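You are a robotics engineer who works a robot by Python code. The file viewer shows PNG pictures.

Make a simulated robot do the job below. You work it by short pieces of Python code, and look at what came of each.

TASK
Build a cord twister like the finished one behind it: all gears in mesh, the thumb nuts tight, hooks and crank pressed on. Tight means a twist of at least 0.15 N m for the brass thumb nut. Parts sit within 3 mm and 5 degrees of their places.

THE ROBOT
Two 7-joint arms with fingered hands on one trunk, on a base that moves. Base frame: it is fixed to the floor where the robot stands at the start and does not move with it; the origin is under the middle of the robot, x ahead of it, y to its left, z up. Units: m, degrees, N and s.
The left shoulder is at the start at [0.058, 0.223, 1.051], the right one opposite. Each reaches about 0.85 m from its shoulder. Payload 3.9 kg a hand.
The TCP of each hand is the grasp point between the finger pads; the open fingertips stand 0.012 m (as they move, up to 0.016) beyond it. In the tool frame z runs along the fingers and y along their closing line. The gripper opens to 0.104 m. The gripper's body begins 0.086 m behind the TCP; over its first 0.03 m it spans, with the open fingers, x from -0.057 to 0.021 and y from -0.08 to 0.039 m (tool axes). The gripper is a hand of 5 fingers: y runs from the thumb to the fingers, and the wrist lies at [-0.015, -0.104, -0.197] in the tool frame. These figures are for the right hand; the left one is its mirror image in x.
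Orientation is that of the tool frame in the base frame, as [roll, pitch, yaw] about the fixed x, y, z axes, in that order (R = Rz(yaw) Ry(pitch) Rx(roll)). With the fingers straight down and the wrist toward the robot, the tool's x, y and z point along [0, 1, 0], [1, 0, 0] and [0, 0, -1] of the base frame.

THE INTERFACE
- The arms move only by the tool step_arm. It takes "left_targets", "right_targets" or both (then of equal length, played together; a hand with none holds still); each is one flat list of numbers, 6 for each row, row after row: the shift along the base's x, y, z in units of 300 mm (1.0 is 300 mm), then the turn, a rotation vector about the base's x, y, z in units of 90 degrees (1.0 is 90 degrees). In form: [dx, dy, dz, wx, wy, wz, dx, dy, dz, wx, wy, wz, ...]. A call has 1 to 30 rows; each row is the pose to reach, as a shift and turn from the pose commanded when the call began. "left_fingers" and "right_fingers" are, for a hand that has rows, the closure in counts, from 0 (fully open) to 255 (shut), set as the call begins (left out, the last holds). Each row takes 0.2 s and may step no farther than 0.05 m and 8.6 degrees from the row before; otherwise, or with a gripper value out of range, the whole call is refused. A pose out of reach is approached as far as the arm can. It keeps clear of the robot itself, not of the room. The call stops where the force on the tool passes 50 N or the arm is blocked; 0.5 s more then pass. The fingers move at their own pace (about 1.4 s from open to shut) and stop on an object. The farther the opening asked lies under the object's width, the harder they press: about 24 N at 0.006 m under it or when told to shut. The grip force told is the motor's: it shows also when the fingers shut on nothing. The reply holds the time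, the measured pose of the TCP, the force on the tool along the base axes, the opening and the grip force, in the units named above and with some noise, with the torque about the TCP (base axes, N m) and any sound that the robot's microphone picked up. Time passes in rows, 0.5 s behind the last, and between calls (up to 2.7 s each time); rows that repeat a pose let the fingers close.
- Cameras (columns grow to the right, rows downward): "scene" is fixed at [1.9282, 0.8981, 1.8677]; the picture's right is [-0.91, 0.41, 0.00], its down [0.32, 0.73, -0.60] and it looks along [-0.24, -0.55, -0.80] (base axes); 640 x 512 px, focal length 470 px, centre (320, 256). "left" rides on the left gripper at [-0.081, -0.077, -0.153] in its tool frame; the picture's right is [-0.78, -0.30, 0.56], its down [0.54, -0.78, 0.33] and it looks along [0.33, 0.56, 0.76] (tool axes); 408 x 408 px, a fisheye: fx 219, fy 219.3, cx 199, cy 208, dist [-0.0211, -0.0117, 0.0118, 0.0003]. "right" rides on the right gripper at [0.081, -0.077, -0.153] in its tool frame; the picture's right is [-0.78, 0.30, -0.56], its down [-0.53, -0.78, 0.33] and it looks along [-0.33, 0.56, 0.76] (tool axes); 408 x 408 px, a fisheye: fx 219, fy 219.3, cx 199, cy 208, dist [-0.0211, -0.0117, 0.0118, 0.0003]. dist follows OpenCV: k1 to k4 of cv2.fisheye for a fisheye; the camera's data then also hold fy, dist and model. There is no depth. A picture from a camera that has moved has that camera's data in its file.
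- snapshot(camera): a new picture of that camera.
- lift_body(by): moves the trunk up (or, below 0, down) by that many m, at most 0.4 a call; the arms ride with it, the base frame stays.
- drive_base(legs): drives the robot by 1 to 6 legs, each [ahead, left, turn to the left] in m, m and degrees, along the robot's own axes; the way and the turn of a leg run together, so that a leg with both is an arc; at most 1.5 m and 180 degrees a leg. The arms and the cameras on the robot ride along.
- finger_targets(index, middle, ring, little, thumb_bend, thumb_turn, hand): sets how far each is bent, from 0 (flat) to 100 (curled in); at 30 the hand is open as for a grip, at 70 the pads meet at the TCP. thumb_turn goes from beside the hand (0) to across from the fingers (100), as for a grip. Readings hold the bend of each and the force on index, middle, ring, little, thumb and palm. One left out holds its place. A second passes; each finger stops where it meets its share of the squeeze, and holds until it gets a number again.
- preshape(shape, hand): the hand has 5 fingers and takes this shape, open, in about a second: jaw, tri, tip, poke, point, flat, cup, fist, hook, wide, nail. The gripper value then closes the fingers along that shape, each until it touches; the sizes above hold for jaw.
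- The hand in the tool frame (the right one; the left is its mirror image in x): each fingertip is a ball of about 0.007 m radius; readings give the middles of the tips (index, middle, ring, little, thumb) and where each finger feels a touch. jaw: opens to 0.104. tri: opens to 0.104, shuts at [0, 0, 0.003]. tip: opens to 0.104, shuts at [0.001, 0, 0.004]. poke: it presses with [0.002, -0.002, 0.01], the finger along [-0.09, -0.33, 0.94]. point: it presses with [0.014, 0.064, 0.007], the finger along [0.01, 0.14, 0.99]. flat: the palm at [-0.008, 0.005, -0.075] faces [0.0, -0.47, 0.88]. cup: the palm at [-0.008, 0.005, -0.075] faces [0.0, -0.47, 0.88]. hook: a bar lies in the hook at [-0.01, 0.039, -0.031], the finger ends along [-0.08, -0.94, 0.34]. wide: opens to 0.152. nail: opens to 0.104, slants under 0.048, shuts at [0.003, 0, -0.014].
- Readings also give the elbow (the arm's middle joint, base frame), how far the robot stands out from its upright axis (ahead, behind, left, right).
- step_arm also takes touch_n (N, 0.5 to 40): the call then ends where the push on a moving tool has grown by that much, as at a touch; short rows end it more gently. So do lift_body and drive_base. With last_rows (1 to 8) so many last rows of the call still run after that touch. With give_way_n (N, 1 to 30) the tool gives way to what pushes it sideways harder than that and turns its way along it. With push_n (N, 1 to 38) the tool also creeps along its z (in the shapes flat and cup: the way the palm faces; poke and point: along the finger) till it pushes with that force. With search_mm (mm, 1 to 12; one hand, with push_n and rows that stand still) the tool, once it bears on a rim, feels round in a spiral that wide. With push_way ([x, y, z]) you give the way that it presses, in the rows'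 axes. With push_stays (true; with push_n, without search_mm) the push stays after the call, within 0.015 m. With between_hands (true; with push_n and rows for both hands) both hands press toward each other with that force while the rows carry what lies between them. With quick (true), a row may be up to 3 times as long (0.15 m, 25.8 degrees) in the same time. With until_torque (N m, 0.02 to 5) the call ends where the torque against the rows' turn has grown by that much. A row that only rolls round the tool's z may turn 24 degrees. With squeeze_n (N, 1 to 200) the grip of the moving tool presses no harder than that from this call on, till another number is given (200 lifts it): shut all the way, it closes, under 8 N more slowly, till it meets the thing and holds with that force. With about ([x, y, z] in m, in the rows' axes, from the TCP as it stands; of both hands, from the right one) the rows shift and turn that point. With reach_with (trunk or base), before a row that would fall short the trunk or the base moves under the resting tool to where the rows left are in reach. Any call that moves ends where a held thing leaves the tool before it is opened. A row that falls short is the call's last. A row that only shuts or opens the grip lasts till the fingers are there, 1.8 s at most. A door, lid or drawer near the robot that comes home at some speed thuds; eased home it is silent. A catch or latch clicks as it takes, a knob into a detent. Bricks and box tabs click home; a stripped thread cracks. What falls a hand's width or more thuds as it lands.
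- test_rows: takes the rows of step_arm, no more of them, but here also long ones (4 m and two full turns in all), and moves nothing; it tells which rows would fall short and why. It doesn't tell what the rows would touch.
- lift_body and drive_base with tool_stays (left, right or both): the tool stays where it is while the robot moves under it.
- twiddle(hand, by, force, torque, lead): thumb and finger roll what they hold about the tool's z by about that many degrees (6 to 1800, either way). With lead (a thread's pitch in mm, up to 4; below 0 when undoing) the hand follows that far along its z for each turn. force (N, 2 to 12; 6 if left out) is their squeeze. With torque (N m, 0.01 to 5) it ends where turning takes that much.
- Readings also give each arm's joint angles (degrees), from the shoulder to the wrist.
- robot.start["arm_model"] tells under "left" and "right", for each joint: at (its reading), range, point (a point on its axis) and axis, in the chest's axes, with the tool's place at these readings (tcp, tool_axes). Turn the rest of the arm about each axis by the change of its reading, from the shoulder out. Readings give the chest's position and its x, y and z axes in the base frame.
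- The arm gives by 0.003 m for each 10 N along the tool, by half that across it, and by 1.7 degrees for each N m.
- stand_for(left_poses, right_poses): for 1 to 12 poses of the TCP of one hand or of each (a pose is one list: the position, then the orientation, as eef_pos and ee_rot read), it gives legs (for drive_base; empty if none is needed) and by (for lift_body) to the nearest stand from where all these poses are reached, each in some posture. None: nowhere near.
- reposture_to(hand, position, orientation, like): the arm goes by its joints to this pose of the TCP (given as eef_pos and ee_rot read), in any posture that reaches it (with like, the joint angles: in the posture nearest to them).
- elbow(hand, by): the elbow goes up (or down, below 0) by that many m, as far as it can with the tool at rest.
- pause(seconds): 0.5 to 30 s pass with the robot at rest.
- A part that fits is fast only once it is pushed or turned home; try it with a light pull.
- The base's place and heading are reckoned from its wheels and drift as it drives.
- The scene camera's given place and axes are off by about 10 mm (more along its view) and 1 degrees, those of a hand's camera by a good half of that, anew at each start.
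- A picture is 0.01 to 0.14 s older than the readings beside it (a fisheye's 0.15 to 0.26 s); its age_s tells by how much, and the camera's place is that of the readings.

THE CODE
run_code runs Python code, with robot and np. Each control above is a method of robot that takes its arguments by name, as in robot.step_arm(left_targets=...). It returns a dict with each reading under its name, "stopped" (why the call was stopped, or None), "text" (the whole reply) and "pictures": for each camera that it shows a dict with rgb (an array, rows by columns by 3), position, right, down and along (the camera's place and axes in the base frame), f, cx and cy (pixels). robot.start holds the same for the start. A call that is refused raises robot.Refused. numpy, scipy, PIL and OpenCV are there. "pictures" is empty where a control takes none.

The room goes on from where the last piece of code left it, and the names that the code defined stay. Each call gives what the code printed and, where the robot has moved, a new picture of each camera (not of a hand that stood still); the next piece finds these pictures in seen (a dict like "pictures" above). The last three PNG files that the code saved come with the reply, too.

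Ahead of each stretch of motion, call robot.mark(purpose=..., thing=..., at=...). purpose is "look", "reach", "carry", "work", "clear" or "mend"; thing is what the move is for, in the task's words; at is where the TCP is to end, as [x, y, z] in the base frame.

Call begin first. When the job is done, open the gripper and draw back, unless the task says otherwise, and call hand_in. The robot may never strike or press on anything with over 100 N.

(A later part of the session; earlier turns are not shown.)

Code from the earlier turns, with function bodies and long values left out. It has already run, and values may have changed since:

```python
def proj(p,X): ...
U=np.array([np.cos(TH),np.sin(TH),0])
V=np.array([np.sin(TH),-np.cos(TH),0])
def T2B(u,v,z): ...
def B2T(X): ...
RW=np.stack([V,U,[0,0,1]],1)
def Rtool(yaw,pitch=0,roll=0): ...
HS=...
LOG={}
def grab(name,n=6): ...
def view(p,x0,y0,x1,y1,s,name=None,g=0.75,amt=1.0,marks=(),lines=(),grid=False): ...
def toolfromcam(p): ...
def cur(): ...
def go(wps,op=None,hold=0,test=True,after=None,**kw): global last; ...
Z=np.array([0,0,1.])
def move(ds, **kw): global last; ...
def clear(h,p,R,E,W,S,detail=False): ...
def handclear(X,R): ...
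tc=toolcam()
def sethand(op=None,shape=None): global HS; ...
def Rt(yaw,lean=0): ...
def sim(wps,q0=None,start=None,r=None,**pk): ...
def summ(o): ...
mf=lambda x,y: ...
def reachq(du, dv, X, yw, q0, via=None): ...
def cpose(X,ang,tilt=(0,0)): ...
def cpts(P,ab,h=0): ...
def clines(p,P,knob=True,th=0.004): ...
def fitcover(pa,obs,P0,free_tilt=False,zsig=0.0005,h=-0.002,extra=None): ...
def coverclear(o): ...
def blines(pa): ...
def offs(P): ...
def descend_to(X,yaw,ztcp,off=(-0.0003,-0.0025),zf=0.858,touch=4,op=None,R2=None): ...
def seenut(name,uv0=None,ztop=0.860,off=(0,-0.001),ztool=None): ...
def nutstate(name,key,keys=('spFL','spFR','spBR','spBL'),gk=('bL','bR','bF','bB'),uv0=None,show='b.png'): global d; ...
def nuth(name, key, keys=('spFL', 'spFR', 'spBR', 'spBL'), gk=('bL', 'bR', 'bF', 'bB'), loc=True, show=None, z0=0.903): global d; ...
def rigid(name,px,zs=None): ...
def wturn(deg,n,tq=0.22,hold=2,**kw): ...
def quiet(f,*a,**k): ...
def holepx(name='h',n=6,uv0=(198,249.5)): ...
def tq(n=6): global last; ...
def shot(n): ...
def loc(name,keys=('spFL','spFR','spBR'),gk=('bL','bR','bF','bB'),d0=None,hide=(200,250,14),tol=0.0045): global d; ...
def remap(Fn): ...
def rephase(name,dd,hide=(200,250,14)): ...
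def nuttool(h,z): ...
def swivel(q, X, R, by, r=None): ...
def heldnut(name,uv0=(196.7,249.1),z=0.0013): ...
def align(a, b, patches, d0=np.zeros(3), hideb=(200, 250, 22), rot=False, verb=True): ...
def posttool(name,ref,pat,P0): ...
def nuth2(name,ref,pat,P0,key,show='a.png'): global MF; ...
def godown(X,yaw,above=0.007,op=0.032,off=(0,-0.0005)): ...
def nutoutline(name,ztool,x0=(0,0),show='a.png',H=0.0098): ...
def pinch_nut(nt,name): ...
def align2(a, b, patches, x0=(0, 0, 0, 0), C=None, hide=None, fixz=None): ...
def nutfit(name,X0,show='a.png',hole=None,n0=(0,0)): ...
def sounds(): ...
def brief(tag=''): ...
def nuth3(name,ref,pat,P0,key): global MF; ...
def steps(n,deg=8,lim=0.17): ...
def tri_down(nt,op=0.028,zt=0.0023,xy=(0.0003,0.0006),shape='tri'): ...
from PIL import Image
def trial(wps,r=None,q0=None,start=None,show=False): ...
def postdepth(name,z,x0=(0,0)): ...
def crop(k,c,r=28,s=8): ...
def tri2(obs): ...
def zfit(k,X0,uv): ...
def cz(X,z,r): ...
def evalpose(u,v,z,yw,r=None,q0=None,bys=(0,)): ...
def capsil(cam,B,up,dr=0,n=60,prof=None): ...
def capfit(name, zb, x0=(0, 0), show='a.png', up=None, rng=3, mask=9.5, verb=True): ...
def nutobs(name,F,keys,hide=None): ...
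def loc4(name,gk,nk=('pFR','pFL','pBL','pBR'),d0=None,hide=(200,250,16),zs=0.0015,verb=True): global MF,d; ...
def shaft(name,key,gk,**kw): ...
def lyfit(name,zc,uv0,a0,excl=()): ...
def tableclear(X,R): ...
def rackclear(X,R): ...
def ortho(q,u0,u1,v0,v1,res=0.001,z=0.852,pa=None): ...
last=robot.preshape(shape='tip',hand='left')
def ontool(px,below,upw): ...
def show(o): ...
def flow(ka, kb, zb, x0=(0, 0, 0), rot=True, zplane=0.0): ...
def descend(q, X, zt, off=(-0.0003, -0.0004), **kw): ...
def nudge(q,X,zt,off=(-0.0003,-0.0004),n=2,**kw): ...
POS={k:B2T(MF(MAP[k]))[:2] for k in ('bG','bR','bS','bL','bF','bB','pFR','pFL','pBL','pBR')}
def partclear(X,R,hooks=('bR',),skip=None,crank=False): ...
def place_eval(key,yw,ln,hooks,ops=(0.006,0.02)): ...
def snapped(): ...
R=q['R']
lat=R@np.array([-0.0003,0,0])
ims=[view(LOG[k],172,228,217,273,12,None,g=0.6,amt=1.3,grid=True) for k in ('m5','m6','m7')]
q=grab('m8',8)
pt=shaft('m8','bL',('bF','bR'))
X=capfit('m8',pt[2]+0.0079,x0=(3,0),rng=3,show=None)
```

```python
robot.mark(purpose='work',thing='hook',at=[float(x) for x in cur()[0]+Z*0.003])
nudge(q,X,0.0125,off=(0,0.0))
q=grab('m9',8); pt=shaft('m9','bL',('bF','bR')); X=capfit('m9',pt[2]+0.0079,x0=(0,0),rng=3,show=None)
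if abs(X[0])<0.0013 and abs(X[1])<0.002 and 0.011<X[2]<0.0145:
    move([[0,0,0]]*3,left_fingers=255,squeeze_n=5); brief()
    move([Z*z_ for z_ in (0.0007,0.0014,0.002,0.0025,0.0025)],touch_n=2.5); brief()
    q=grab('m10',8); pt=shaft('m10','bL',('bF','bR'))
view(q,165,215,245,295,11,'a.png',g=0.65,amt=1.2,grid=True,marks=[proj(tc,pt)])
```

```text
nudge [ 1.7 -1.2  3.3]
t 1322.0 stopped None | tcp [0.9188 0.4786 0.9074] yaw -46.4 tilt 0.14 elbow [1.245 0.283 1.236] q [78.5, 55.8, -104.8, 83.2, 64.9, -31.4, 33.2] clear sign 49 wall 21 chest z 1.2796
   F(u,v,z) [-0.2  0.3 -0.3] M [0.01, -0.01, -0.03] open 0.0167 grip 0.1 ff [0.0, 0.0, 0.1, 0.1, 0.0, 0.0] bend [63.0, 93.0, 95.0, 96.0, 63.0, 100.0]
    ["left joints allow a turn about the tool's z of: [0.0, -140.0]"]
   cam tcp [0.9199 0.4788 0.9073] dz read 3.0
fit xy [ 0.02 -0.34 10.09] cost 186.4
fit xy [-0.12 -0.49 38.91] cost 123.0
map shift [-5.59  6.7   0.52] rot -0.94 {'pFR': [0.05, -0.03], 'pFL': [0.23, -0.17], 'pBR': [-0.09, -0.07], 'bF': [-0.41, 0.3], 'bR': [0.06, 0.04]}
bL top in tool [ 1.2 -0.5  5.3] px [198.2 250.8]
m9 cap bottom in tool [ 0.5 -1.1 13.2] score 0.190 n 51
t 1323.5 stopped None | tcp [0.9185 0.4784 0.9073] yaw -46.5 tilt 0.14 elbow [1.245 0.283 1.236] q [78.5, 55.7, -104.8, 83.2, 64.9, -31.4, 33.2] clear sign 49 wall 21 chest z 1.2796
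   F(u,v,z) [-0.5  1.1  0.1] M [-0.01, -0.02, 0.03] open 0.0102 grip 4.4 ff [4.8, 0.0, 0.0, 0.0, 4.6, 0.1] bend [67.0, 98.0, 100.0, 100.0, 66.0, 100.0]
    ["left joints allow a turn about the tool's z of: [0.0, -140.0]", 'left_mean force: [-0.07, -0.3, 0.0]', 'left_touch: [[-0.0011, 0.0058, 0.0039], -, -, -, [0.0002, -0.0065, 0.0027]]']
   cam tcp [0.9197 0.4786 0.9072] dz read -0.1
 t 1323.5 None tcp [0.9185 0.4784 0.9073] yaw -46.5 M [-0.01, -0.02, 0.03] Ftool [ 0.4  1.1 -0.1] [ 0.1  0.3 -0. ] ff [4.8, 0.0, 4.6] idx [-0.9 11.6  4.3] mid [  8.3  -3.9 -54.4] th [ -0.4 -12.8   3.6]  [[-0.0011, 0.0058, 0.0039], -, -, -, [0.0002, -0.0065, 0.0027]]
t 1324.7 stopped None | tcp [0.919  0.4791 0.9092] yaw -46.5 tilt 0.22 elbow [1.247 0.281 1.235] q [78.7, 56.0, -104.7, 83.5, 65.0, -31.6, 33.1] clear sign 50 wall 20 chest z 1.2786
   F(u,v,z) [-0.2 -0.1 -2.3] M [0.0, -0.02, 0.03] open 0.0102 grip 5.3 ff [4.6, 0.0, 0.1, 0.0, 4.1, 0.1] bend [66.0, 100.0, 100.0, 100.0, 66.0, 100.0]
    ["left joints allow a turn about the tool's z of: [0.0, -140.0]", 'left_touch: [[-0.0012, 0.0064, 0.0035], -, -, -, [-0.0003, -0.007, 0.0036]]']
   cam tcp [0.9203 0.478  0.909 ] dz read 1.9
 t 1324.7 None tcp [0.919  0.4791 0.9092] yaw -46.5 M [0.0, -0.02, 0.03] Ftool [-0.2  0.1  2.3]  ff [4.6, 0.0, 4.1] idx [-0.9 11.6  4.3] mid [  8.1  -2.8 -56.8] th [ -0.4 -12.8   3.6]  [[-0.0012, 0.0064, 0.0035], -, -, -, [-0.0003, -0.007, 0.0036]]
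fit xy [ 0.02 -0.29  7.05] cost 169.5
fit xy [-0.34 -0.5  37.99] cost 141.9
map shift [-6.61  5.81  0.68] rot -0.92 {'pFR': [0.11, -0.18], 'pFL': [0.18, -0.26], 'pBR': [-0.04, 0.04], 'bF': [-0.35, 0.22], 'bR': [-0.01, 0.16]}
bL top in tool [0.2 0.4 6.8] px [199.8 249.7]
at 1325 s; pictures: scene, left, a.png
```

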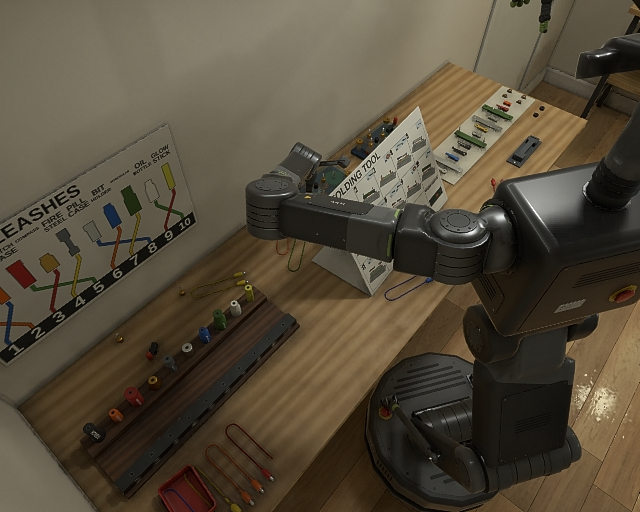

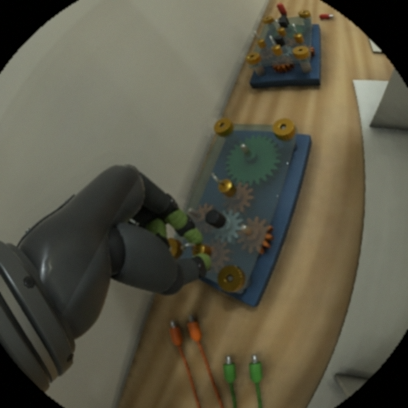

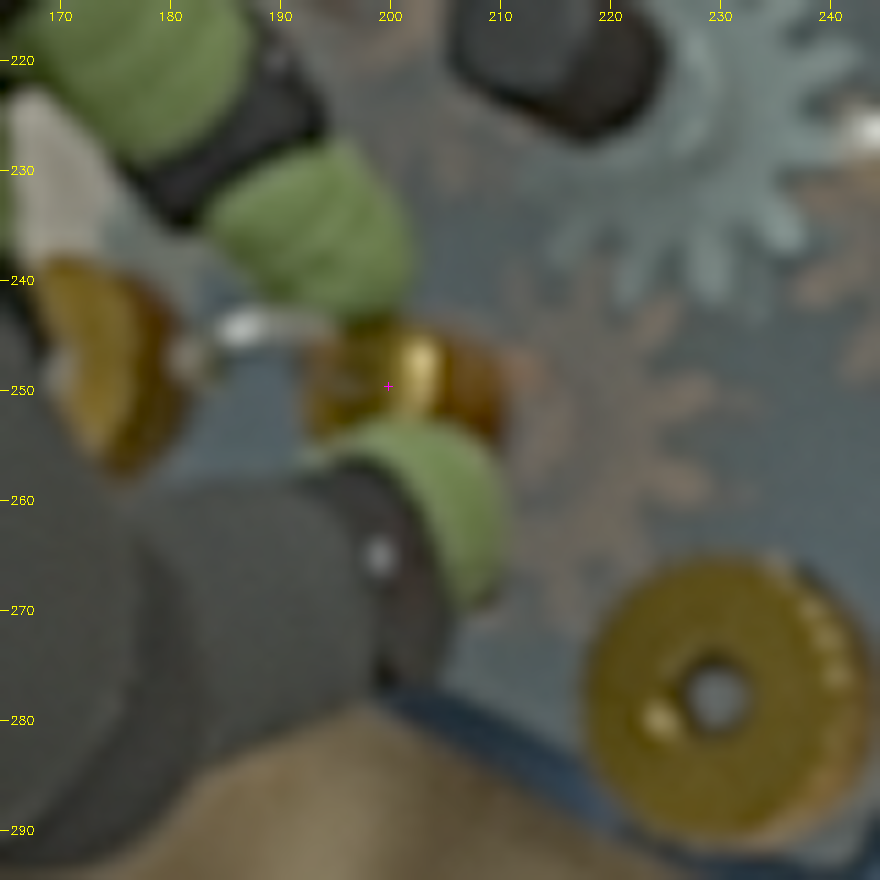

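```python
sethand(0.022); t,R=cur()
def pick_eval(uv,yw,ln,z=0.863,via=None,r=None,q0=None,verb=True,start=None):
    X=T2B(*uv,z); R_=Rt(yw,ln)
    W=via or [(t+Z*0.055,R),(T2B(1.1,0.45,0.99),Rt(-46+(yw+46)*0.3,ln*0.3))]
    W=W+[(X+Z*0.09-V*0.02,R_),(X+Z*0.04,R_),(X,R_)]
    o=sim(W,r=r,q0=q0,start=start); hc=handclear(X,R_)
    if verb: print(uv,yw,ln,len(o),summ(o[-3:]),'| all: wall %.0f'%(min(x[2][1] for x in o)*1e3),'handwall %.0f rack %.0f'%(hc[1]*1e3,rackclear(X,R_)*1e3))
    return o
for yw,ln in [(60,-14),(50,-14),(70,-14),(80,-14),(60,-20),(90,-14),(30,-20),(-30,20),(-60,20)]: pick_eval((1.555,0.528),yw,ln)
for yw,ln in [(-20,10),(-30,10),(-40,10),(-40,14),(-60,14),(-60,10),(0,10),(20,0),(40,-8)]: pick_eval((1.369,0.517),yw,ln)
```

```text
(1.555, 0.528) 60 -14 21 sign 246 wall 0 self 351 err 0.000 lim 17 endq [  59   78 -127   36  117  -16   67] | all: wall 0 handwall 0 rack 56
(1.555, 0.528) 50 -14 21 sign 247 wall -5 self 350 err 0.000 lim 10 endq [  50   78 -121   32  154  -14   23] | all: wall -5 handwall -5 rack 53
(1.555, 0.528) 70 -14 21 sign 242 wall -8 self 349 err 0.000 lim 19 endq [  61   77 -127   36  100  -23   90] | all: wall -8 handwall -8 rack 57
(1.555, 0.528) 80 -14 22 sign 233 wall -24 self 345 err 0.000 lim 23 endq [  60   75 -123   34   95  -31  101] | all: wall -24 handwall -24 rack 59
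(1.555, 0.528) 60 -20 21 sign 253 wall 3 self 353 err 0.000 lim 13 endq [  56   80 -126   38  127   -9   61] | all: wall 3 handwall 3 rack 44
(1.555, 0.528) 90 -14 23 sign 216 wall -39 self 338 err 0.000 lim 25 endq [  57   71 -118   27   95  -40  106] | all: wall -39 handwall -39 rack 61
(1.555, 0.528) 30 -20 21 sign 270 wall -11 self 347 err 0.540 lim 0 endq [ 170  108 -147   14  122  -41  -27] | all: wall -11 handwall -11 rack 43
(1.555, 0.528) -30 20 21 sign 235 wall -5 self 344 err 0.785 lim 0 endq [  47   73 -125    7  164  -45 -120] | all: wall -5 handwall -5 rack 37
(1.555, 0.528) -60 20 21 sign 251 wall -7 self 350 err 0.648 lim 0 endq [  35   78 -107    6  164  -72 -128] | all: wall -7 handwall -7 rack 37
(1.369, 0.517) -20 10 17 sign 219 wall -1 self 359 err 0.000 lim 24 endq [  76   87 -123   68  110   -9  -14] | all: wall -1 handwall -1 rack 60
(1.369, 0.517) -30 10 17 sign 234 wall -2 self 359 err 0.000 lim 3 endq [  80   86 -130   63  161  -13  -72] | all: wall -2 handwall -2 rack 59
(1.369, 0.517) -40 10 17 sign 252 wall -5 self 358 err 0.112 lim 0 endq [  68   85 -118   57  164  -23  -92] | all: wall -5 handwall -5 rack 59
(1.369, 0.517) -40 14 17 sign 245 wall -1 self 359 err 0.108 lim 0 endq [  76   86 -125   62  164  -17  -94] | all: wall -1 handwall -1 rack 51
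(1.369, 0.517) -60 14 17 sign 257 wall -2 self 355 err 0.180 lim 0 endq [  59   82 -110   47  164  -40 -115] | all: wall -2 handwall -2 rack 51
(1.369, 0.517) -60 10 17 sign 249 wall -8 self 351 err 0.149 lim 0 endq [  48   79  -96   41  164  -46 -109] | all: wall -8 handwall -8 rack 59
(1.369, 0.517) 0 10 17 sign 208 wall -6 self 359 err 0.000 lim 27 endq [  76   87 -120   73   51  -22   59] | all: wall -6 handwall -6 rack 62
(1.369, 0.517) 20 0 17 sign 229 wall -7 self 359 err 0.000 lim 27 endq [  76   86 -120   73   52  -27   81] | all: wall -7 handwall -7 rack 61
(1.369, 0.517) 40 -8 18 sign 227 wall -0 self 358 err 0.000 lim 27 endq [  75   86 -120   75   47  -34  107] | all: wall -0 handwall -0 rack 54
at 1325 s; pictures: none, as the robot has not moved
```

```python
for pt_ in (5,-5): print(pt_, RW.T@Rtool(0,pt_,0)[:,2])
def pick2(uv,yw,pi,ln,z=0.863,r=None,q0=None,start=None,verb=True):
    X=T2B(*uv,z); R_=Rtool(yw,pi,ln)
    W=[(t+Z*0.055,R),(T2B(1.1,0.45,0.99),Rt(-46+(yw+46)*0.3,ln*0.3)),(X+Z*0.09-V*0.02,R_),(X+Z*0.04,R_),(X,R_)]
    o=sim(W,r=r,q0=q0,start=start); hc=handclear(X,R_)
    if verb: print(uv,yw,pi,ln,len(o),summ(o[-3:]),'handwall %.0f rack %.0f'%(hc[1]*1e3,rackclear(X,R_)*1e3))
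    return o
```

```text
5 [-0.0872 -0.     -0.9962]
-5 [ 0.0872  0.     -0.9962]
at 1325 s; pictures: none, as the robot has not moved
```

```python
sethand(0.022)
print('h1')
for yw,pi,ln in [(60,-5,-14),(50,-5,-14),(55,-5,-10),(55,-5,-5),(45,-5,-14),(60,0,-14),(65,-5,-14),(60,-5,-8),(60,-5,0),(50,-5,0)]: pick2((1.555,0.528),yw,pi,ln)
print('h2')
for yw,pi,ln in [(-20,-5,10),(-15,-5,10),(-10,-5,10),(-20,-5,5),(-20,-5,0),(0,-5,0),(20,-5,0),(40,-5,0),(40,-5,-8),(50,-5,0),(45,-5,5)]: pick2((1.369,0.517),yw,pi,ln)
```

```text
h1
(1.555, 0.528) 60 -5 -14 21 sign 250 wall 2 self 352 err 0.000 lim 12 endq [  66   79 -135   42   80  -13  104] handwall 2 rack 47
(1.555, 0.528) 50 -5 -14 21 sign 254 wall -3 self 353 err 0.000 lim 12 endq [  57   81 -127   40  115   -5   61] handwall -3 rack 44
(1.555, 0.528) 55 -5 -10 21 sign 249 wall -2 self 352 err 0.000 lim 14 endq [  64   79 -133   40   90  -13   87] handwall -2 rack 52
(1.555, 0.528) 55 -5 -5 21 sign 243 wall -5 self 350 err 0.000 lim 19 endq [  62   78 -128   38   90  -20   82] handwall -5 rack 61
(1.555, 0.528) 45 -5 -14 21 sign 258 wall -5 self 354 err 0.000 lim 11 endq [  42   81 -108   37  153   -6   15] handwall -5 rack 42
(1.555, 0.528) 60 0 -14 21 sign 246 wall 0 self 351 err 0.000 lim 17 endq [  59   78 -127   36  117  -16   67] handwall 0 rack 56
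(1.555, 0.528) 65 -5 -14 21 sign 248 wall 4 self 352 err 0.000 lim 14 endq [  65   79 -133   42   77  -18  109] handwall 4 rack 50
(1.555, 0.528) 60 -5 -8 21 sign 244 wall -1 self 350 err 0.000 lim 18 endq [  63   78 -129   39   86  -21   92] handwall -1 rack 59
(1.555, 0.528) 60 -5 0 21 sign 228 wall -21 self 343 err 0.000 lim 25 endq [  59   74 -122   32   90  -30   80] handwall -21 rack 74
(1.555, 0.528) 50 -5 0 21 sign 240 wall -9 self 348 err 0.000 lim 21 endq [  61   77 -126   36   93  -21   72] handwall -9 rack 67
h2
(1.369, 0.517) -20 -5 10 17 sign 220 wall 2 self 360 err 0.000 lim 24 endq [  70   89 -119   70  127   -1  -30] handwall 2 rack 50
(1.369, 0.517) -15 -5 10 17 sign 214 wall 0 self 360 err 0.000 lim 20 endq [  78   89 -127   72   36   -5   64] handwall 0 rack 50
(1.369, 0.517) -10 -5 10 17 sign 209 wall -1 self 360 err 0.000 lim 19 endq [  80   89 -128   74   30  -10   74] handwall -1 rack 49
(1.369, 0.517) -20 -5 5 17 sign 231 wall 1 self 360 err 0.259 lim 0 endq [  84   88 -135   65  164   -9  -84] handwall 1 rack 53
(1.369, 0.517) -20 -5 0 17 sign 242 wall 1 self 359 err 0.338 lim 0 endq [  81   86 -134   59  164  -17  -86] handwall 1 rack 55
(1.369, 0.517) 0 -5 0 17 sign 220 wall -4 self 360 err 0.000 lim 20 endq [  78   89 -127   71   43   -7   74] handwall -4 rack 49
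(1.369, 0.517) 20 -5 0 17 sign 219 wall -4 self 359 err 0.000 lim 24 endq [  77   87 -123   76   34  -27   98] handwall -4 rack 49
(1.369, 0.517) 40 -5 0 18 sign 201 wall -1 self 356 err 0.000 lim 30 endq [  74   83 -117   76   41  -45  109] handwall -1 rack 54
(1.369, 0.517) 40 -5 -8 18 sign 212 wall 2 self 358 err 0.000 lim 26 endq [  75   86 -121   78   34  -37  119] handwall 2 rack 44
(1.369, 0.517) 50 -5 0 19 sign 193 wall 2 self 353 err 0.000 lim 32 endq [  72   80 -115   74   45  -52  113] handwall 2 rack 59
(1.369, 0.517) 45 -5 5 18 sign 192 wall -1 self 351 err 0.000 lim 32 endq [  72   79 -115   73   46  -53  106] handwall -1 rack 63
at 1325 s; pictures: none, as the robot has not moved
```

```python
def partclear(X,R,hooks=('bR',),skip=None):
    H=HS.copy(); H[:,0]*=-1; P=X+H[:,:3]@R.T; Tt=np.array([B2T(p) for p in P]); out={}
    for k,c in POS.items():
        if k==skip: continue
        r,top=(0.006,0.904) if k=='bS' else (0.0105,0.9012) if k[0]=='p' else (0.0062,0.925) if k in hooks else (0.003,0.9015)
        dr=np.maximum(np.linalg.norm(Tt[:,:2]-c,axis=1)-r,0); dz=np.maximum(Tt[:,2]-top,0); out[k]=(np.hypot(dr,dz)-H[:,3]).min()
    return ' '.join('%s %.1f'%(k,v*1e3) for k,v in sorted(out.items(),key=lambda kv:kv[1])[:2])
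def place2(key,yw,pi,ln,hooks,ops=(0.006,0.017)):
    X=T2B(*POS[key],0.906); R_=Rtool(yw,pi,ln); s=''
    for op in ops: sethand(op); s+=' | op%.0f %s'%(op*1e3,partclear(X,R_,hooks,key))
    W=[(t+Z*0.055,R),(T2B(1.0,0.46,0.98),Rt(-55,ln/2)),(X+Z*0.045,R_),(X,R_)]
    o=sim(W); print(key,yw,pi,ln,summ(o[-3:]),'hw %.0f'%(handclear(X,R_)[1]*1e3),s)
for yw,pi,ln in [(-22,0,0),(-30,-5,0),(-40,-5,0),(-40,-5,5),(-85,-5,0),(-85,-5,5),(-85,0,10),(-75,0,10),(-95,0,10),(-40,0,10),(-32,0,10),(-100,0,5),(-110,0,0)]: place2('bB',yw,pi,ln,('bR','bL','bF'))
for yw,pi,ln in [(-65,0,-14),(-70,0,-14),(-75,0,-14),(-70,-5,-14),(-70,0,-18)]: place2('bF',yw,pi,ln,('bR','bL'))
sethand(0.022)
```

```text
bB -22 0 0 sign 38 wall 4 self 292 err 0.000 lim 44 endq [  78   46 -103   76   49  -46   67] hw 4  | op6 bS 5.9 bL 12.4 | op17 bS 1.2 bL 8.8
bB -30 -5 0 sign 31 wall 7 self 297 err 0.000 lim 46 endq [  75   49 -101   80   43  -39   65] hw 7  | op6 bS 7.0 bL 9.7 | op17 bS 3.1 bL 5.3
bB -40 -5 0 sign 40 wall 2 self 300 err 0.000 lim 45 endq [  76   50 -102   77   52  -31   48] hw 2  | op6 bL 8.2 bS 8.3 | op17 bL 3.0 bS 5.5
bB -40 -5 5 sign 34 wall 7 self 298 err 0.000 lim 45 endq [  76   49 -102   79   45  -36   53] hw 7  | op6 bS 8.5 bL 8.6 | op17 bL 3.5 bS 5.7
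bB -85 -5 0 sign 49 wall -10 self 284 err 0.000 lim 39 endq [ 69  44 -86  51 125 -45 -64] hw -10  | op6 pBL 13.3 bL 14.2 | op17 pBL 8.2 bL 12.0
bB -85 -5 5 sign 55 wall -2 self 291 err 0.000 lim 44 endq [ 69  47 -89  58 120 -39 -61] hw -2  | op6 bL 13.1 pBL 13.2 | op17 pBL 8.1 bL 10.7
bB -85 0 10 sign 55 wall 5 self 293 err 0.000 lim 49 endq [ 74  47 -95  63 109 -35 -50] hw 5  | op6 bR 9.4 bL 12.7 | op17 pBL 7.8 bL 10.0
bB -75 0 10 sign 52 wall 3 self 296 err 0.000 lim 44 endq [  77   48 -101   68   96  -29  -27] hw 3  | op6 bL 10.5 pBL 13.6 | op17 bL 6.6 pBL 9.2
bB -95 0 10 sign 53 wall 6 self 288 err 0.000 lim 46 endq [ 72  45 -91  57 118 -43 -69] hw 6  | op6 bR 5.6 pBL 12.5 | op17 bR 5.3 pBL 7.1
bB -40 0 10 sign 39 wall 6 self 292 err 0.000 lim 43 endq [  78   46 -104   77   50  -42   48] hw 6  | op6 bS 8.5 bL 10.2 | op17 bL 5.2 bS 5.8
bB -32 0 10 sign 36 wall 8 self 288 err 0.000 lim 43 endq [  78   44 -104   77   46  -48   57] hw 8  | op6 bS 7.3 bL 11.7 | op17 bS 3.7 bL 7.4
bB -100 0 5 sign 41 wall -17 self 277 err 0.000 lim 40 endq [ 71  40 -88  44 124 -54 -78] hw -17  | op6 bR 6.6 pBL 12.5 | op17 bR 5.7 pBL 7.0
bB -110 0 0 sign 11 wall -51 self 240 err 0.001 lim 3 endq [  73   21  -86    5  128  -78 -101] hw -51  | op6 bR 6.2 pBL 12.6 | op17 bR 4.4 pBL 7.3
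bF -65 0 -14 sign 50 wall 31 self 303 err 0.000 lim 48 endq [ 72  52 -95  71 116 -36 -25] hw 32  | op6 bL 4.7 bR 7.5 | op17 bL 4.7 bR 4.9
bF -70 0 -14 sign 55 wall 30 self 300 err 0.000 lim 44 endq [ 71  51 -93  67 120 -40 -33] hw 31  | op6 bL 5.1 bR 8.7 | op17 bL 5.1 bR 6.5
bF -75 0 -14 sign 57 wall 26 self 296 err 0.000 lim 41 endq [ 70  49 -92  63 123 -45 -41] hw 26  | op6 bL 6.0 bR 7.9 | op17 bL 6.0 pFL 7.5
bF -70 -5 -14 sign 51 wall 32 self 303 err 0.000 lim 40 endq [ 68  53 -90  69 124 -36 -39] hw 33  | op6 bL 3.9 bR 11.5 | op17 bL 3.9 pFL 8.3
bF -70 0 -18 sign 58 wall 24 self 296 err 0.000 lim 39 endq [ 69  50 -91  63 125 -44 -37] hw 24  | op6 bL 2.4 bR 7.4 | op17 bL 2.4 bR 5.2
at 1325 s; pictures: none, as the robot has not moved
```

```python
t,R=cur(); sethand(0.018)
R1=Rt(60,-13); H1=T2B(1.555,0.528,0.863)
W=[(t+Z*0.055,R),(T2B(1.1,0.455,0.99),Rt(-15,-4)),(H1+Z*0.10-V*0.03-U*0.05,Rt(55,-13)),(H1+Z*0.055-V*0.015,R1)]
o=sim(W); print(len(o),summ(o)); show(o)
```

```text
19 sign 37 wall 16 self 312 err 0.000 lim 22 endq [  80   92 -125   52   80  -27   83]
    [0.92  0.478 0.931] -46 [  81   57 -104   85   67  -34   32] [1.25 0.28 1.24] [42. 21.] 312 0.0
    [0.933 0.476 0.959] -45 [  84   61 -104   89   68  -37   32] [1.27 0.28 1.26] [37. 23.] 315 0.0
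    [0.966 0.472 0.971] -38 [  85   66 -103   95   63  -40   41] [1.3  0.26 1.26] [38. 30.] 318 0.0
    [1.005 0.467 0.976] -32 [  85   72 -103  100   59  -43   48] [1.33 0.25 1.26] [41. 38.] 319 0.0
    [1.044 0.462 0.982] -25 [  85   78 -103  104   56  -45   54] [1.36 0.23 1.27] [45. 46.] 321 0.0
    [1.083 0.458 0.987] -18 [  85   84 -102  107   54  -47   59] [1.38 0.2  1.27] [51. 52.] 322 0.0
    [1.122 0.458 0.988] -11 [  85   89 -102  109   52  -47   63] [1.4  0.18 1.27] [59. 56.] 327 0.0
    [1.161 0.462 0.986] -4 [  84   93 -103  108   51  -47   67] [1.42 0.16 1.27] [70. 52.] 335 0.0
    [1.201 0.466 0.983] 2 [  84   97 -104  107   50  -46   70] [1.43 0.15 1.28] [89. 47.] 345 0.0
    [1.24  0.47  0.981] 9 [  84  100 -104  105   49  -45   74] [1.44 0.13 1.28] [115.  43.] 355 0.0
    [1.28  0.474 0.978] 16 [  84  102 -105  103   49  -44   77] [1.44 0.12 1.28] [146.  40.] 357 0.0
    [1.319 0.478 0.975] 23 [  84  104 -106   99   49  -44   80] [1.45 0.11 1.28] [179.  37.] 355 0.0
    [1.359 0.482 0.973] 30 [  84  105 -107   95   50  -43   82] [1.45 0.1  1.28] [215.  34.] 354 0.0
    [1.398 0.487 0.97 ] 37 [  84  106 -108   91   52  -43   84] [1.45 0.1  1.28] [253.  32.] 353 0.0
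    [1.437 0.491 0.968] 43 [  84  105 -109   85   54  -42   85] [1.45 0.1  1.28] [286.  30.] 354 0.0
    [1.477 0.495 0.965] 50 [  84  104 -110   78   58  -41   86] [1.45 0.11 1.28] [307.  29.] 355 0.0
    [1.512 0.501 0.953] 56 [  84  102 -113   69   62  -38   87] [1.44 0.12 1.28] [303.  26.] 358 0.0
    [1.542 0.509 0.93 ] 59 [  82   96 -121   58   72  -31   85] [1.42 0.15 1.27] [293.  19.] 361 0.0
    [1.555 0.513 0.918] 60 [  80   92 -125   52   80  -27   83] [1.41 0.16 1.27] [286.  16.] 361 0.0
at 1325 s; pictures: none, as the robot has not moved
```

```python
robot.mark(purpose='clear',thing='hook',at=[float(x) for x in t+Z*0.055])
move([[0,0,0]],op=0.019); brief()
t,R=cur(); W[0]=(t+Z*0.058,R)
robot.mark(purpose='reach',thing='hook',at=[float(x) for x in H1])
go(W,hold=1); brief(); sethand(0.019)
q=grab('n0',8); zb=q['tcp'][2]-0.85; x0=(q['R'].T@(T2B(1.555,0.528,0.85)-q['tcp']))[:2]*1e3; print(x0); X=capfit('n0',zb,x0=x0,rng=8); print(zb,np.round(B2T(q['tcp']+q['R']@X),4))
view(q,0,0,408,408,3,'b.png')
```

```text
t 1326.2 stopped None | tcp [0.9201 0.4787 0.9105] yaw -46.4 tilt 0.14 elbow [1.247 0.281 1.235] q [78.8, 56.0, -104.7, 83.5, 65.1, -31.7, 33.0] clear sign 50 wall 21 chest z 1.2786
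   F(u,v,z) [-0.5  0.   0.3] M [-0.02, -0.03, -0.01] open 0.0187 grip 0.0 ff [0.0, 0.0, 0.0, 0.1, 0.0, 0.1] bend [62.0, 95.0, 97.0, 98.0, 63.0, 100.0]
    ["left joints allow a turn about the tool's z of: [0.0, -140.0]", 'left_mean force: [0.03, 0.09, -0.69]']
   cam tcp [0.9198 0.4796 0.909 ] dz read 1.3
 t 1326.2 None tcp [0.9201 0.4787 0.9105] yaw -46.4 M [-0.02, -0.03, -0.01] Ftool [-0.4  0.4 -0.3] [-0.  -0.1  0.7] ff [0.0, 0.0, 0.0] idx [-0.9 17.2  4.7] mid [  7.4  -5.8 -50.1] th [  0.  -17.4   2.5] 
t 1330.8 stopped None | tcp [1.5548 0.5138 0.919 ] yaw 60.0 tilt 13.00 elbow [1.417 0.16  1.269] q [76.4, 93.2, -120.0, 53.8, 77.4, -28.2, 84.2] clear sign 289 wall 15 chest z 1.2759
   F(u,v,z) [-0.5  0.   0.7] M [-0.02, -0.01, -0.01] open 0.0187 grip 0.0 ff [0.0, 0.0, 0.1, 0.0, 0.0, 0.0] bend [62.0, 93.0, 95.0, 97.0, 63.0, 100.0]
    ["left joints allow a turn about the tool's z of: [10.0, -40.0]"]
   cam tcp [1.5557 0.5121 0.919 ] yaw 60.0 z axis [ 0.1976 -0.1104 -0.974 ]
 t 1330.8 None tcp [1.5548 0.5138 0.919 ] yaw 60.0 M [-0.02, -0.01, -0.01] Ftool [-0.4 -0.5 -0.6]  ff [0.0, 0.0, 0.0] idx [-0.9 17.2  4.7] mid [  7.5  -4.8 -46.4] th [  0.  -17.4   2.5] 
[3.5994 7.0284]
n0 cap bottom in tool [-3.7  4.6 71.7] score 0.092 n 60
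0.06900000000000006 [1.5492 0.5333 0.85  ]
at 1331 s; pictures: scene, left, a.png, b.png
```

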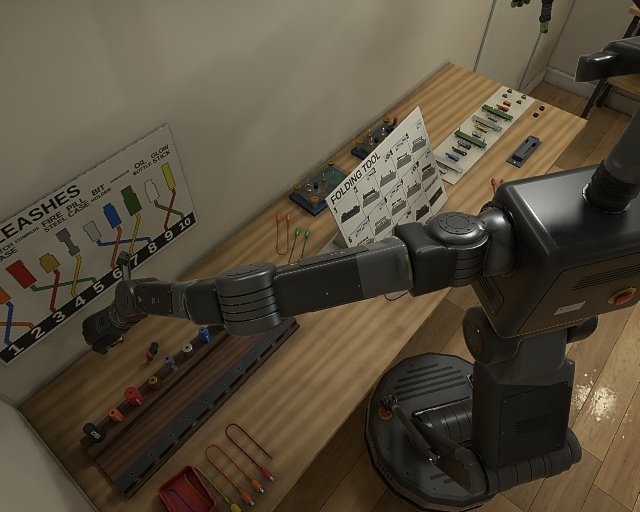

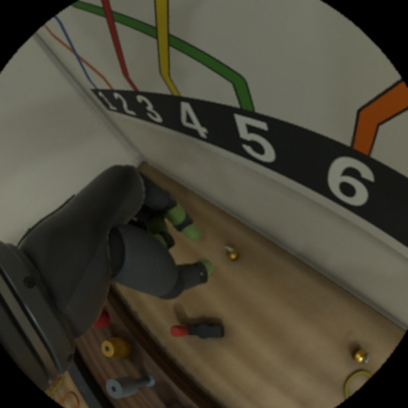

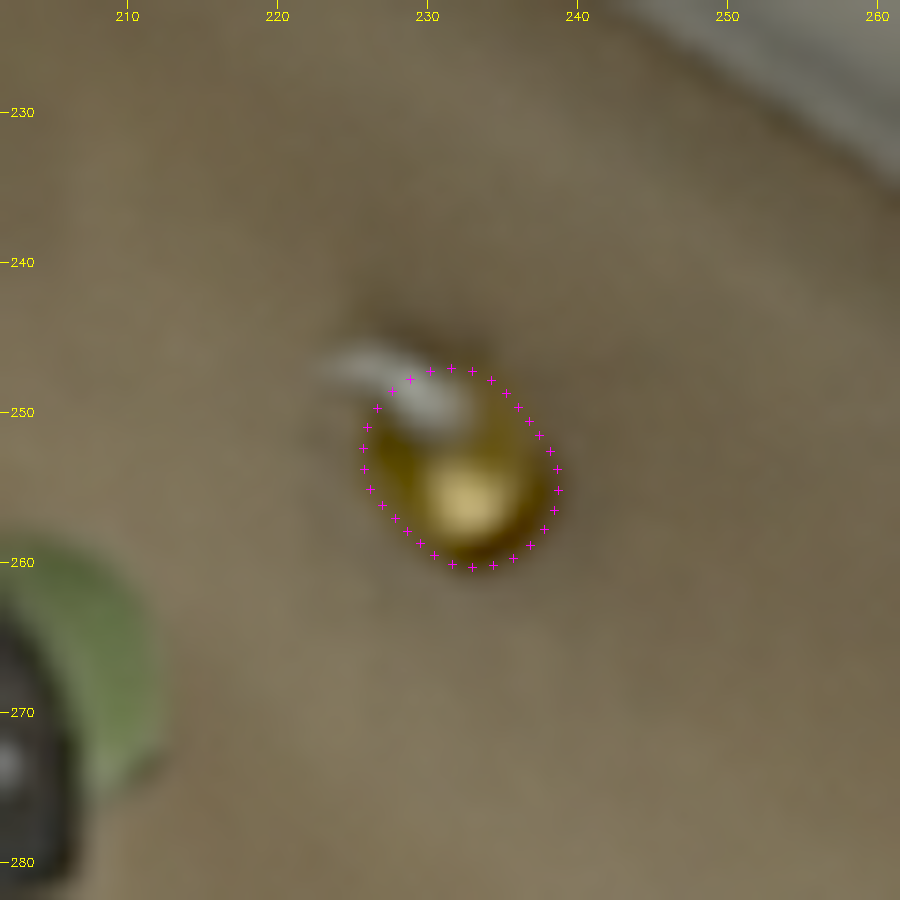

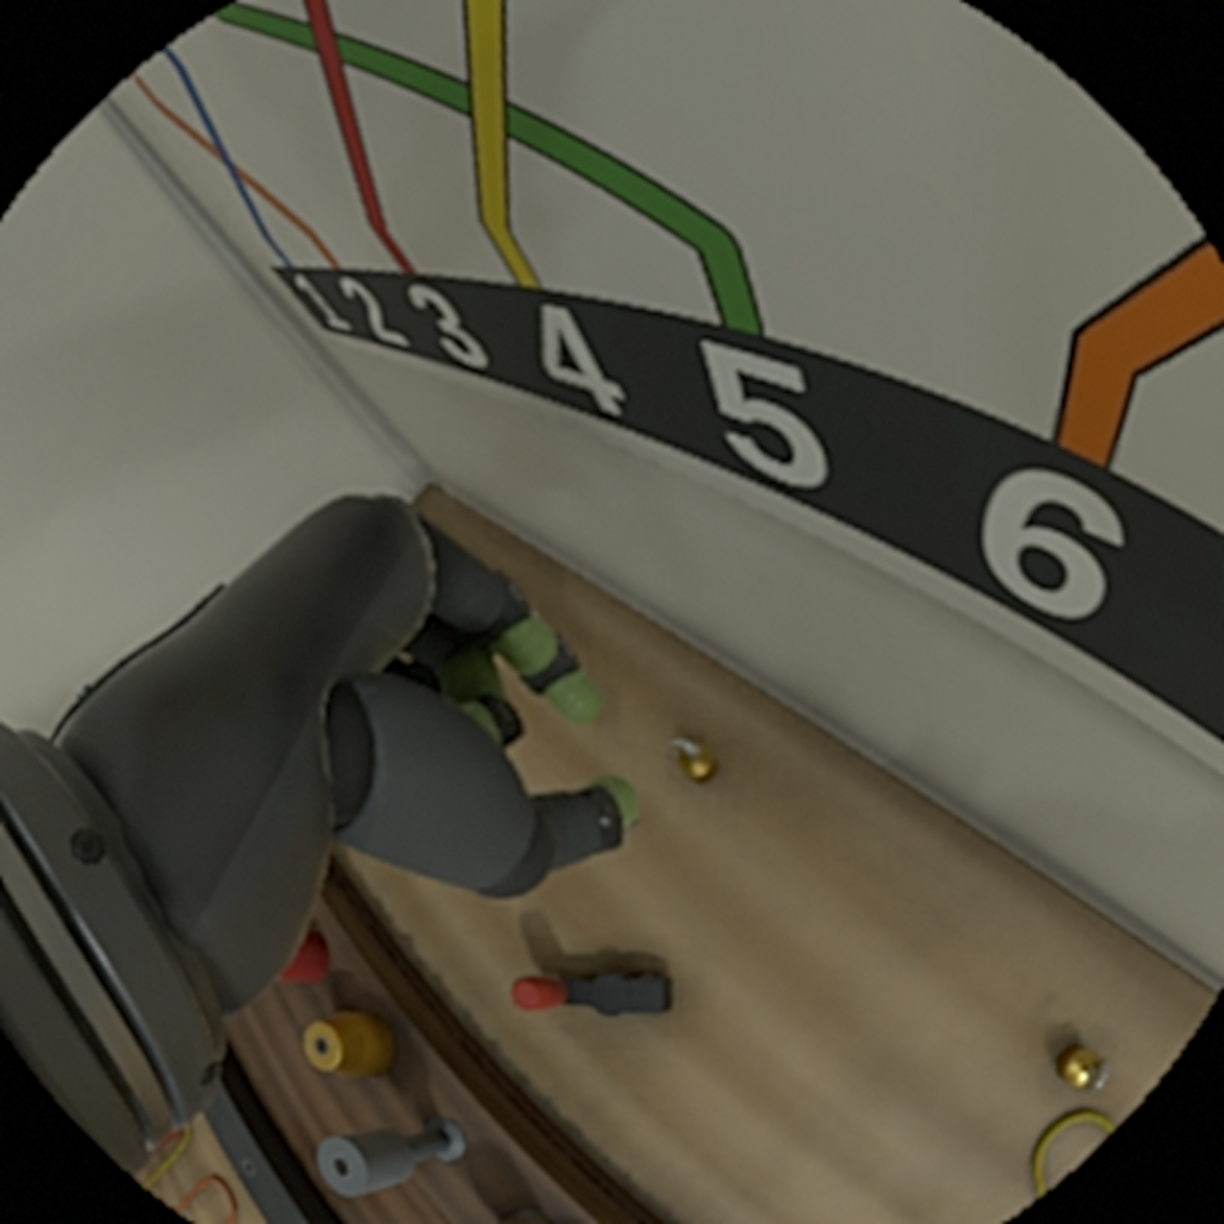

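```python
def tab(px,z=0.85,q_=None):
    q_=q_ or q; upw=q_['R'].T@Z; return B2T(q_['tcp']+q_['R']@ontool(px,q_['tcp'][2]-z,upw))
for px in [(440,492),(560,570),(700,655),(900,780),(1050,876),(1212,985)]: print(px,tab(np.array(px)/3-1/3).round(4))
print('h2',tab((1080/3-1/3,1068/3-1/3),0.856).round(4))
view(q,160,310,240,350,16,'a.png',g=0.55,amt=1.2,grid=True)
view(q,215,195,295,275,12,'b.png',g=0.7,amt=1.2,grid=True)
Xw=q['tcp']+q['R']@X
for yw,ln in [(60,-13),(60,-16),(64,-16),(57,-13),(55,-13),(64,-13),(62,-15)]:
    R_=Rt(yw,ln); Xt=Xw+Z*0.013; d_,w=clear('left',Xt,R_,*[Xt+R_@np.array([0.015,-0.1045,-0.197])]*3,True); w=w[:len(HS)]; i=np.argsort(w)[:4]; print(yw,ln,np.round(w[i]*1e3,1),np.round(HS[i]*1e3).tolist())
```

```text
(440, 492) [1.7728 0.5715 0.85  ]
(560, 570) [1.6627 0.5688 0.85  ]
(700, 655) [1.5783 0.5692 0.85  ]
(900, 780) [1.4846 0.5693 0.85  ]
(1050, 876) [1.4172 0.5695 0.85  ]
(1212, 985) [1.333  0.5688 0.85  ]
h2 [1.3673 0.5209 0.856 ]
60 -13 [-4.6  0.1  0.2  0.3] [[7.0, 34.0, -30.0, 10.0], [85.0, -82.0, -160.0, 22.0], [10.0, 28.0, -55.0, 10.0], [2.0, 26.0, -7.0, 8.0]]
60 -16 [-3.2  0.7  2.8  5. ] [[7.0, 34.0, -30.0, 10.0], [2.0, 26.0, -7.0, 8.0], [10.0, 28.0, -55.0, 10.0], [-0.0, 16.0, 4.0, 8.0]]
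64 -16 [-1.1  1.8  2.2  4.7] [[7.0, 34.0, -30.0, 10.0], [85.0, -82.0, -160.0, 22.0], [2.0, 26.0, -7.0, 8.0], [10.0, 28.0, -55.0, 10.0]]
57 -13 [-6.1 -1.1 -0.8  0.4] [[7.0, 34.0, -30.0, 10.0], [10.0, 28.0, -55.0, 10.0], [2.0, 26.0, -7.0, 8.0], [12.0, 23.0, -80.0, 14.0]]
55 -13 [-7.1 -2.  -1.5 -0.4] [[7.0, 34.0, -30.0, 10.0], [10.0, 28.0, -55.0, 10.0], [2.0, 26.0, -7.0, 8.0], [12.0, 23.0, -80.0, 14.0]]
64 -13 [-6.5 -2.6  1.9  2.1] [[85.0, -82.0, -160.0, 22.0], [7.0, 34.0, -30.0, 10.0], [2.0, 26.0, -7.0, 8.0], [10.0, 28.0, -55.0, 10.0]]
62 -15 [-2.7  1.3  2.2  2.9] [[7.0, 34.0, -30.0, 10.0], [2.0, 26.0, -7.0, 8.0], [85.0, -82.0, -160.0, 22.0], [10.0, 28.0, -55.0, 10.0]]
at 1331 s; pictures: a.png, b.png
```

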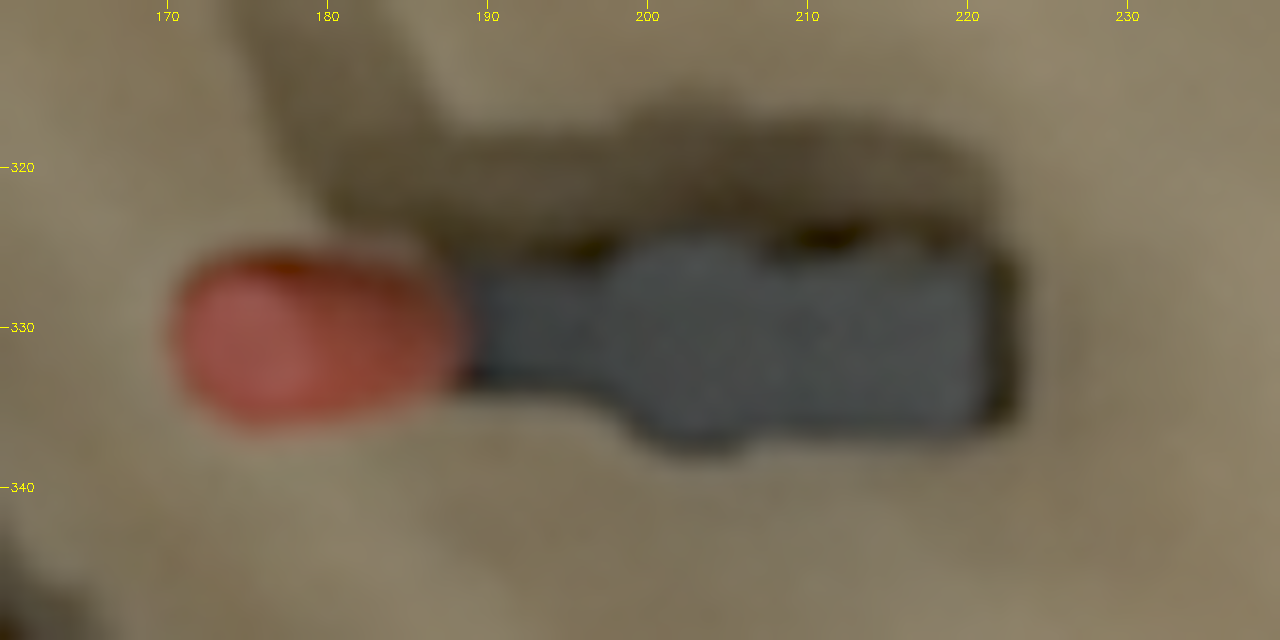

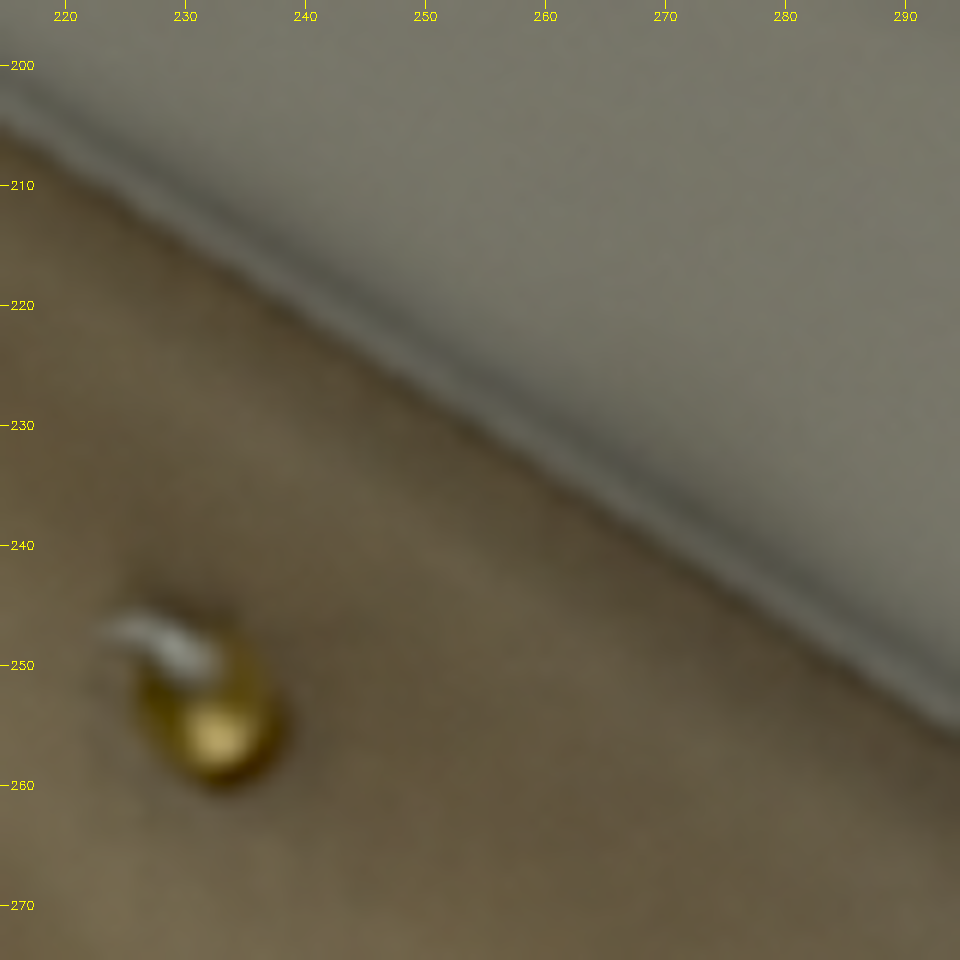

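```python
def gripshift(q,X,h,ox=-0.0013,oy=-0.0004):
    R=q['R']; upw=R.T@Z; Bt=np.array([ox,oy,0.0036])-h*upw; return R@(X-Bt)
dl=gripshift(q,X,0.0115); lat=dl*[1,1,0]; print(np.round(dl*1e3,1))
tt=cur()[0]; print(summ(sim([(tt+dl,q['R'])])))
move([lat*a+Z*dl[2]*b for a,b in ((0.35,0.06),(0.8,0.22),(1,0.48),(1,0.74),(1,0.92),(1,1),(1,1))],op=0.024); brief(); sethand(0.024)
q=grab('n1',8); zb=(q['tcp'][2]+toolfromcam(q)[0][2])/2-0.85; X=capfit('n1',zb,x0=(1,0),rng=4); print(zb,np.round(B2T(q['tcp']+q['R']@X),4),np.round(q['R'].T@gripshift(q,X,0.0095)*1e3,1))
```

```text
[  2.1 -18.3 -54.3]
sign 249 wall -1 self 352 err 0.000 lim 21 endq [  61   79 -126   37  107  -18   73]
t 1333.0 stopped None | tcp [1.5497 0.5317 0.8654] yaw 59.9 tilt 13.00 elbow [1.372 0.208 1.232] q [60.6, 79.7, -124.5, 38.2, 104.5, -18.1, 75.0] clear sign 250 wall -3 chest z 1.2759
   F(u,v,z) [ 1.2  0.  -1.1] M [0.01, 0.0, 0.0] open 0.023 grip 0.0 ff [0.0, 0.1, 0.1, 0.0, 0.0, 0.0] bend [60.0, 93.0, 95.0, 97.0, 61.0, 100.0]
    ["left joints allow a turn about the tool's z of: [10.0, -20.0]"]
   cam tcp [1.551  0.5314 0.8638] dz read -53.6
 t 1333.0 None tcp [1.5497 0.5317 0.8654] yaw 59.9 M [0.01, 0.0, 0.0] Ftool [0.8 1.  0.9]  ff [0.0, 0.1, 0.0] idx [-1.  17.8  3.9] mid [  7.5  -4.8 -46.4] th [  0.6 -20.3   3.5] 
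n1 cap bottom in tool [ 0.5 -0.7 14.9] score 0.079 n 60
0.014617503418033029 [1.5477 0.5338 0.8508] [-0.3 -0.3  2. ]
at 1333 s; pictures: scene, left, a.png
```

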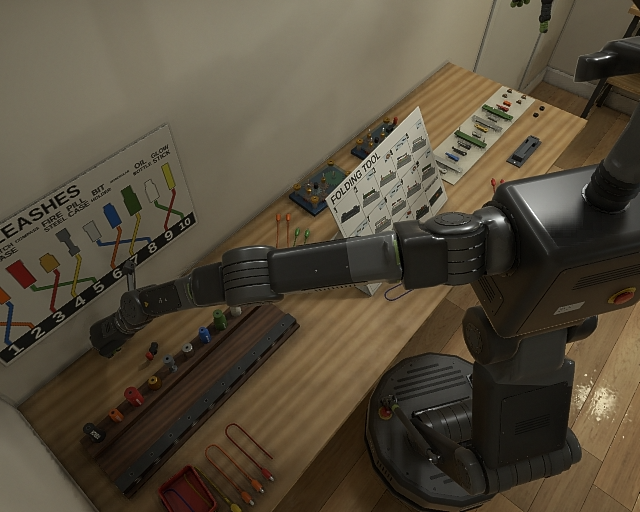

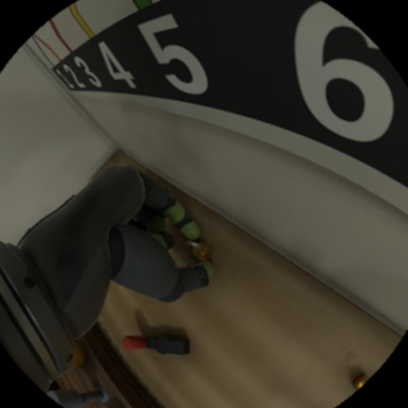

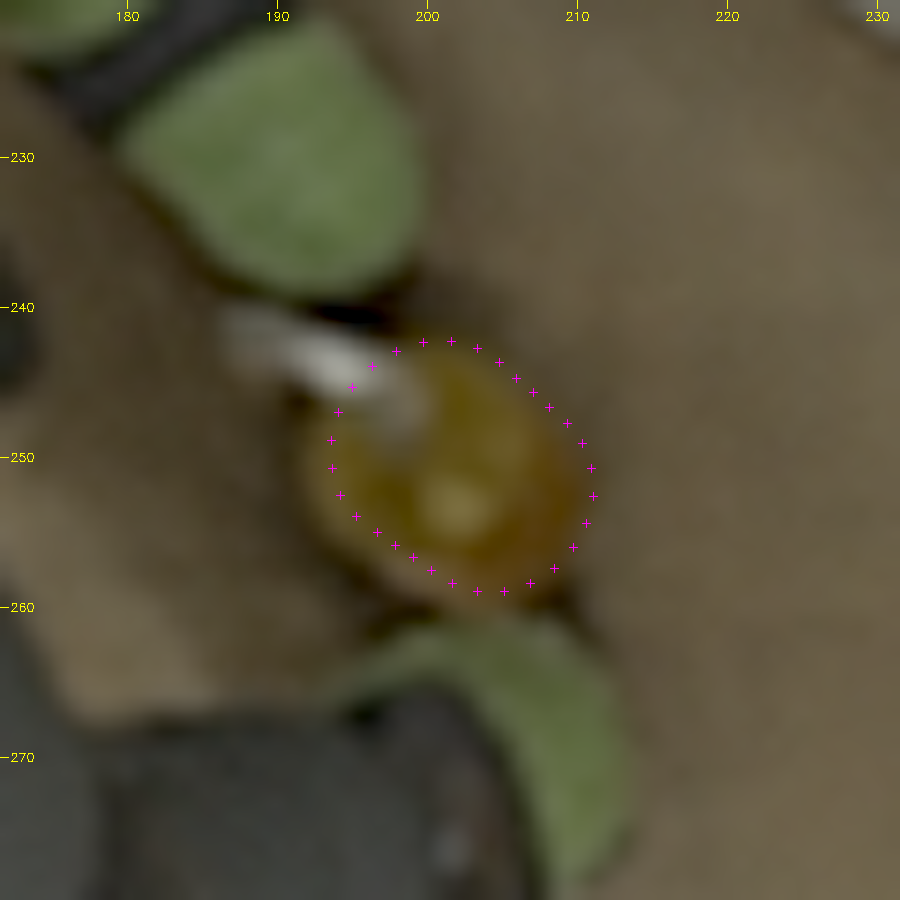

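```python
move([gripshift(q,X,0.0095)]*2)
q=grab('n2',8); zb=(q['tcp'][2]+toolfromcam(q)[0][2])/2-0.85; X=capfit('n2',zb,x0=(1,0),rng=3); e=q['R'].T@gripshift(q,X,0.0095); print(zb,np.round(e*1e3,1))
if abs(e[0])<0.0011 and abs(e[1])<0.002 and abs(e[2])<0.0013:
    move([[0,0,0]]*3,left_fingers=255,squeeze_n=5); brief()
    q=grab('n3',8); zb=(q['tcp'][2]+toolfromcam(q)[0][2])/2-0.85; X=capfit('n3',zb,x0=(2,0),rng=3); print(zb,np.round(q['R'].T@gripshift(q,X,0.0095,ox=0)*1e3,1))
```

```text
t 1333.5 stopped None | tcp [1.5482 0.5317 0.864 ] yaw 59.9 tilt 13.00 elbow [1.375 0.208 1.231] q [60.3, 79.5, -124.4, 38.0, 105.0, -18.0, 74.8] clear sign 250 wall -4 chest z 1.2759
   F(u,v,z) [-0.7  0.7 -0.2] M [0.05, 0.03, -0.02] open 0.023 grip 0.1 ff [0.0, 0.1, 0.0, 0.0, 0.0, 0.1] bend [60.0, 93.0, 95.0, 97.0, 61.0, 100.0]
    ["left joints allow a turn about the tool's z of: [10.0, -20.0]"]
   cam tcp [1.5498 0.5322 0.8653] dz read -1.4
n2 cap bottom in tool [ 1.6  1.6 14.7] score 0.079 n 59
0.01466231183527067 [0.8 2.  1.8]
at 1334 s; pictures: scene, a.png
```

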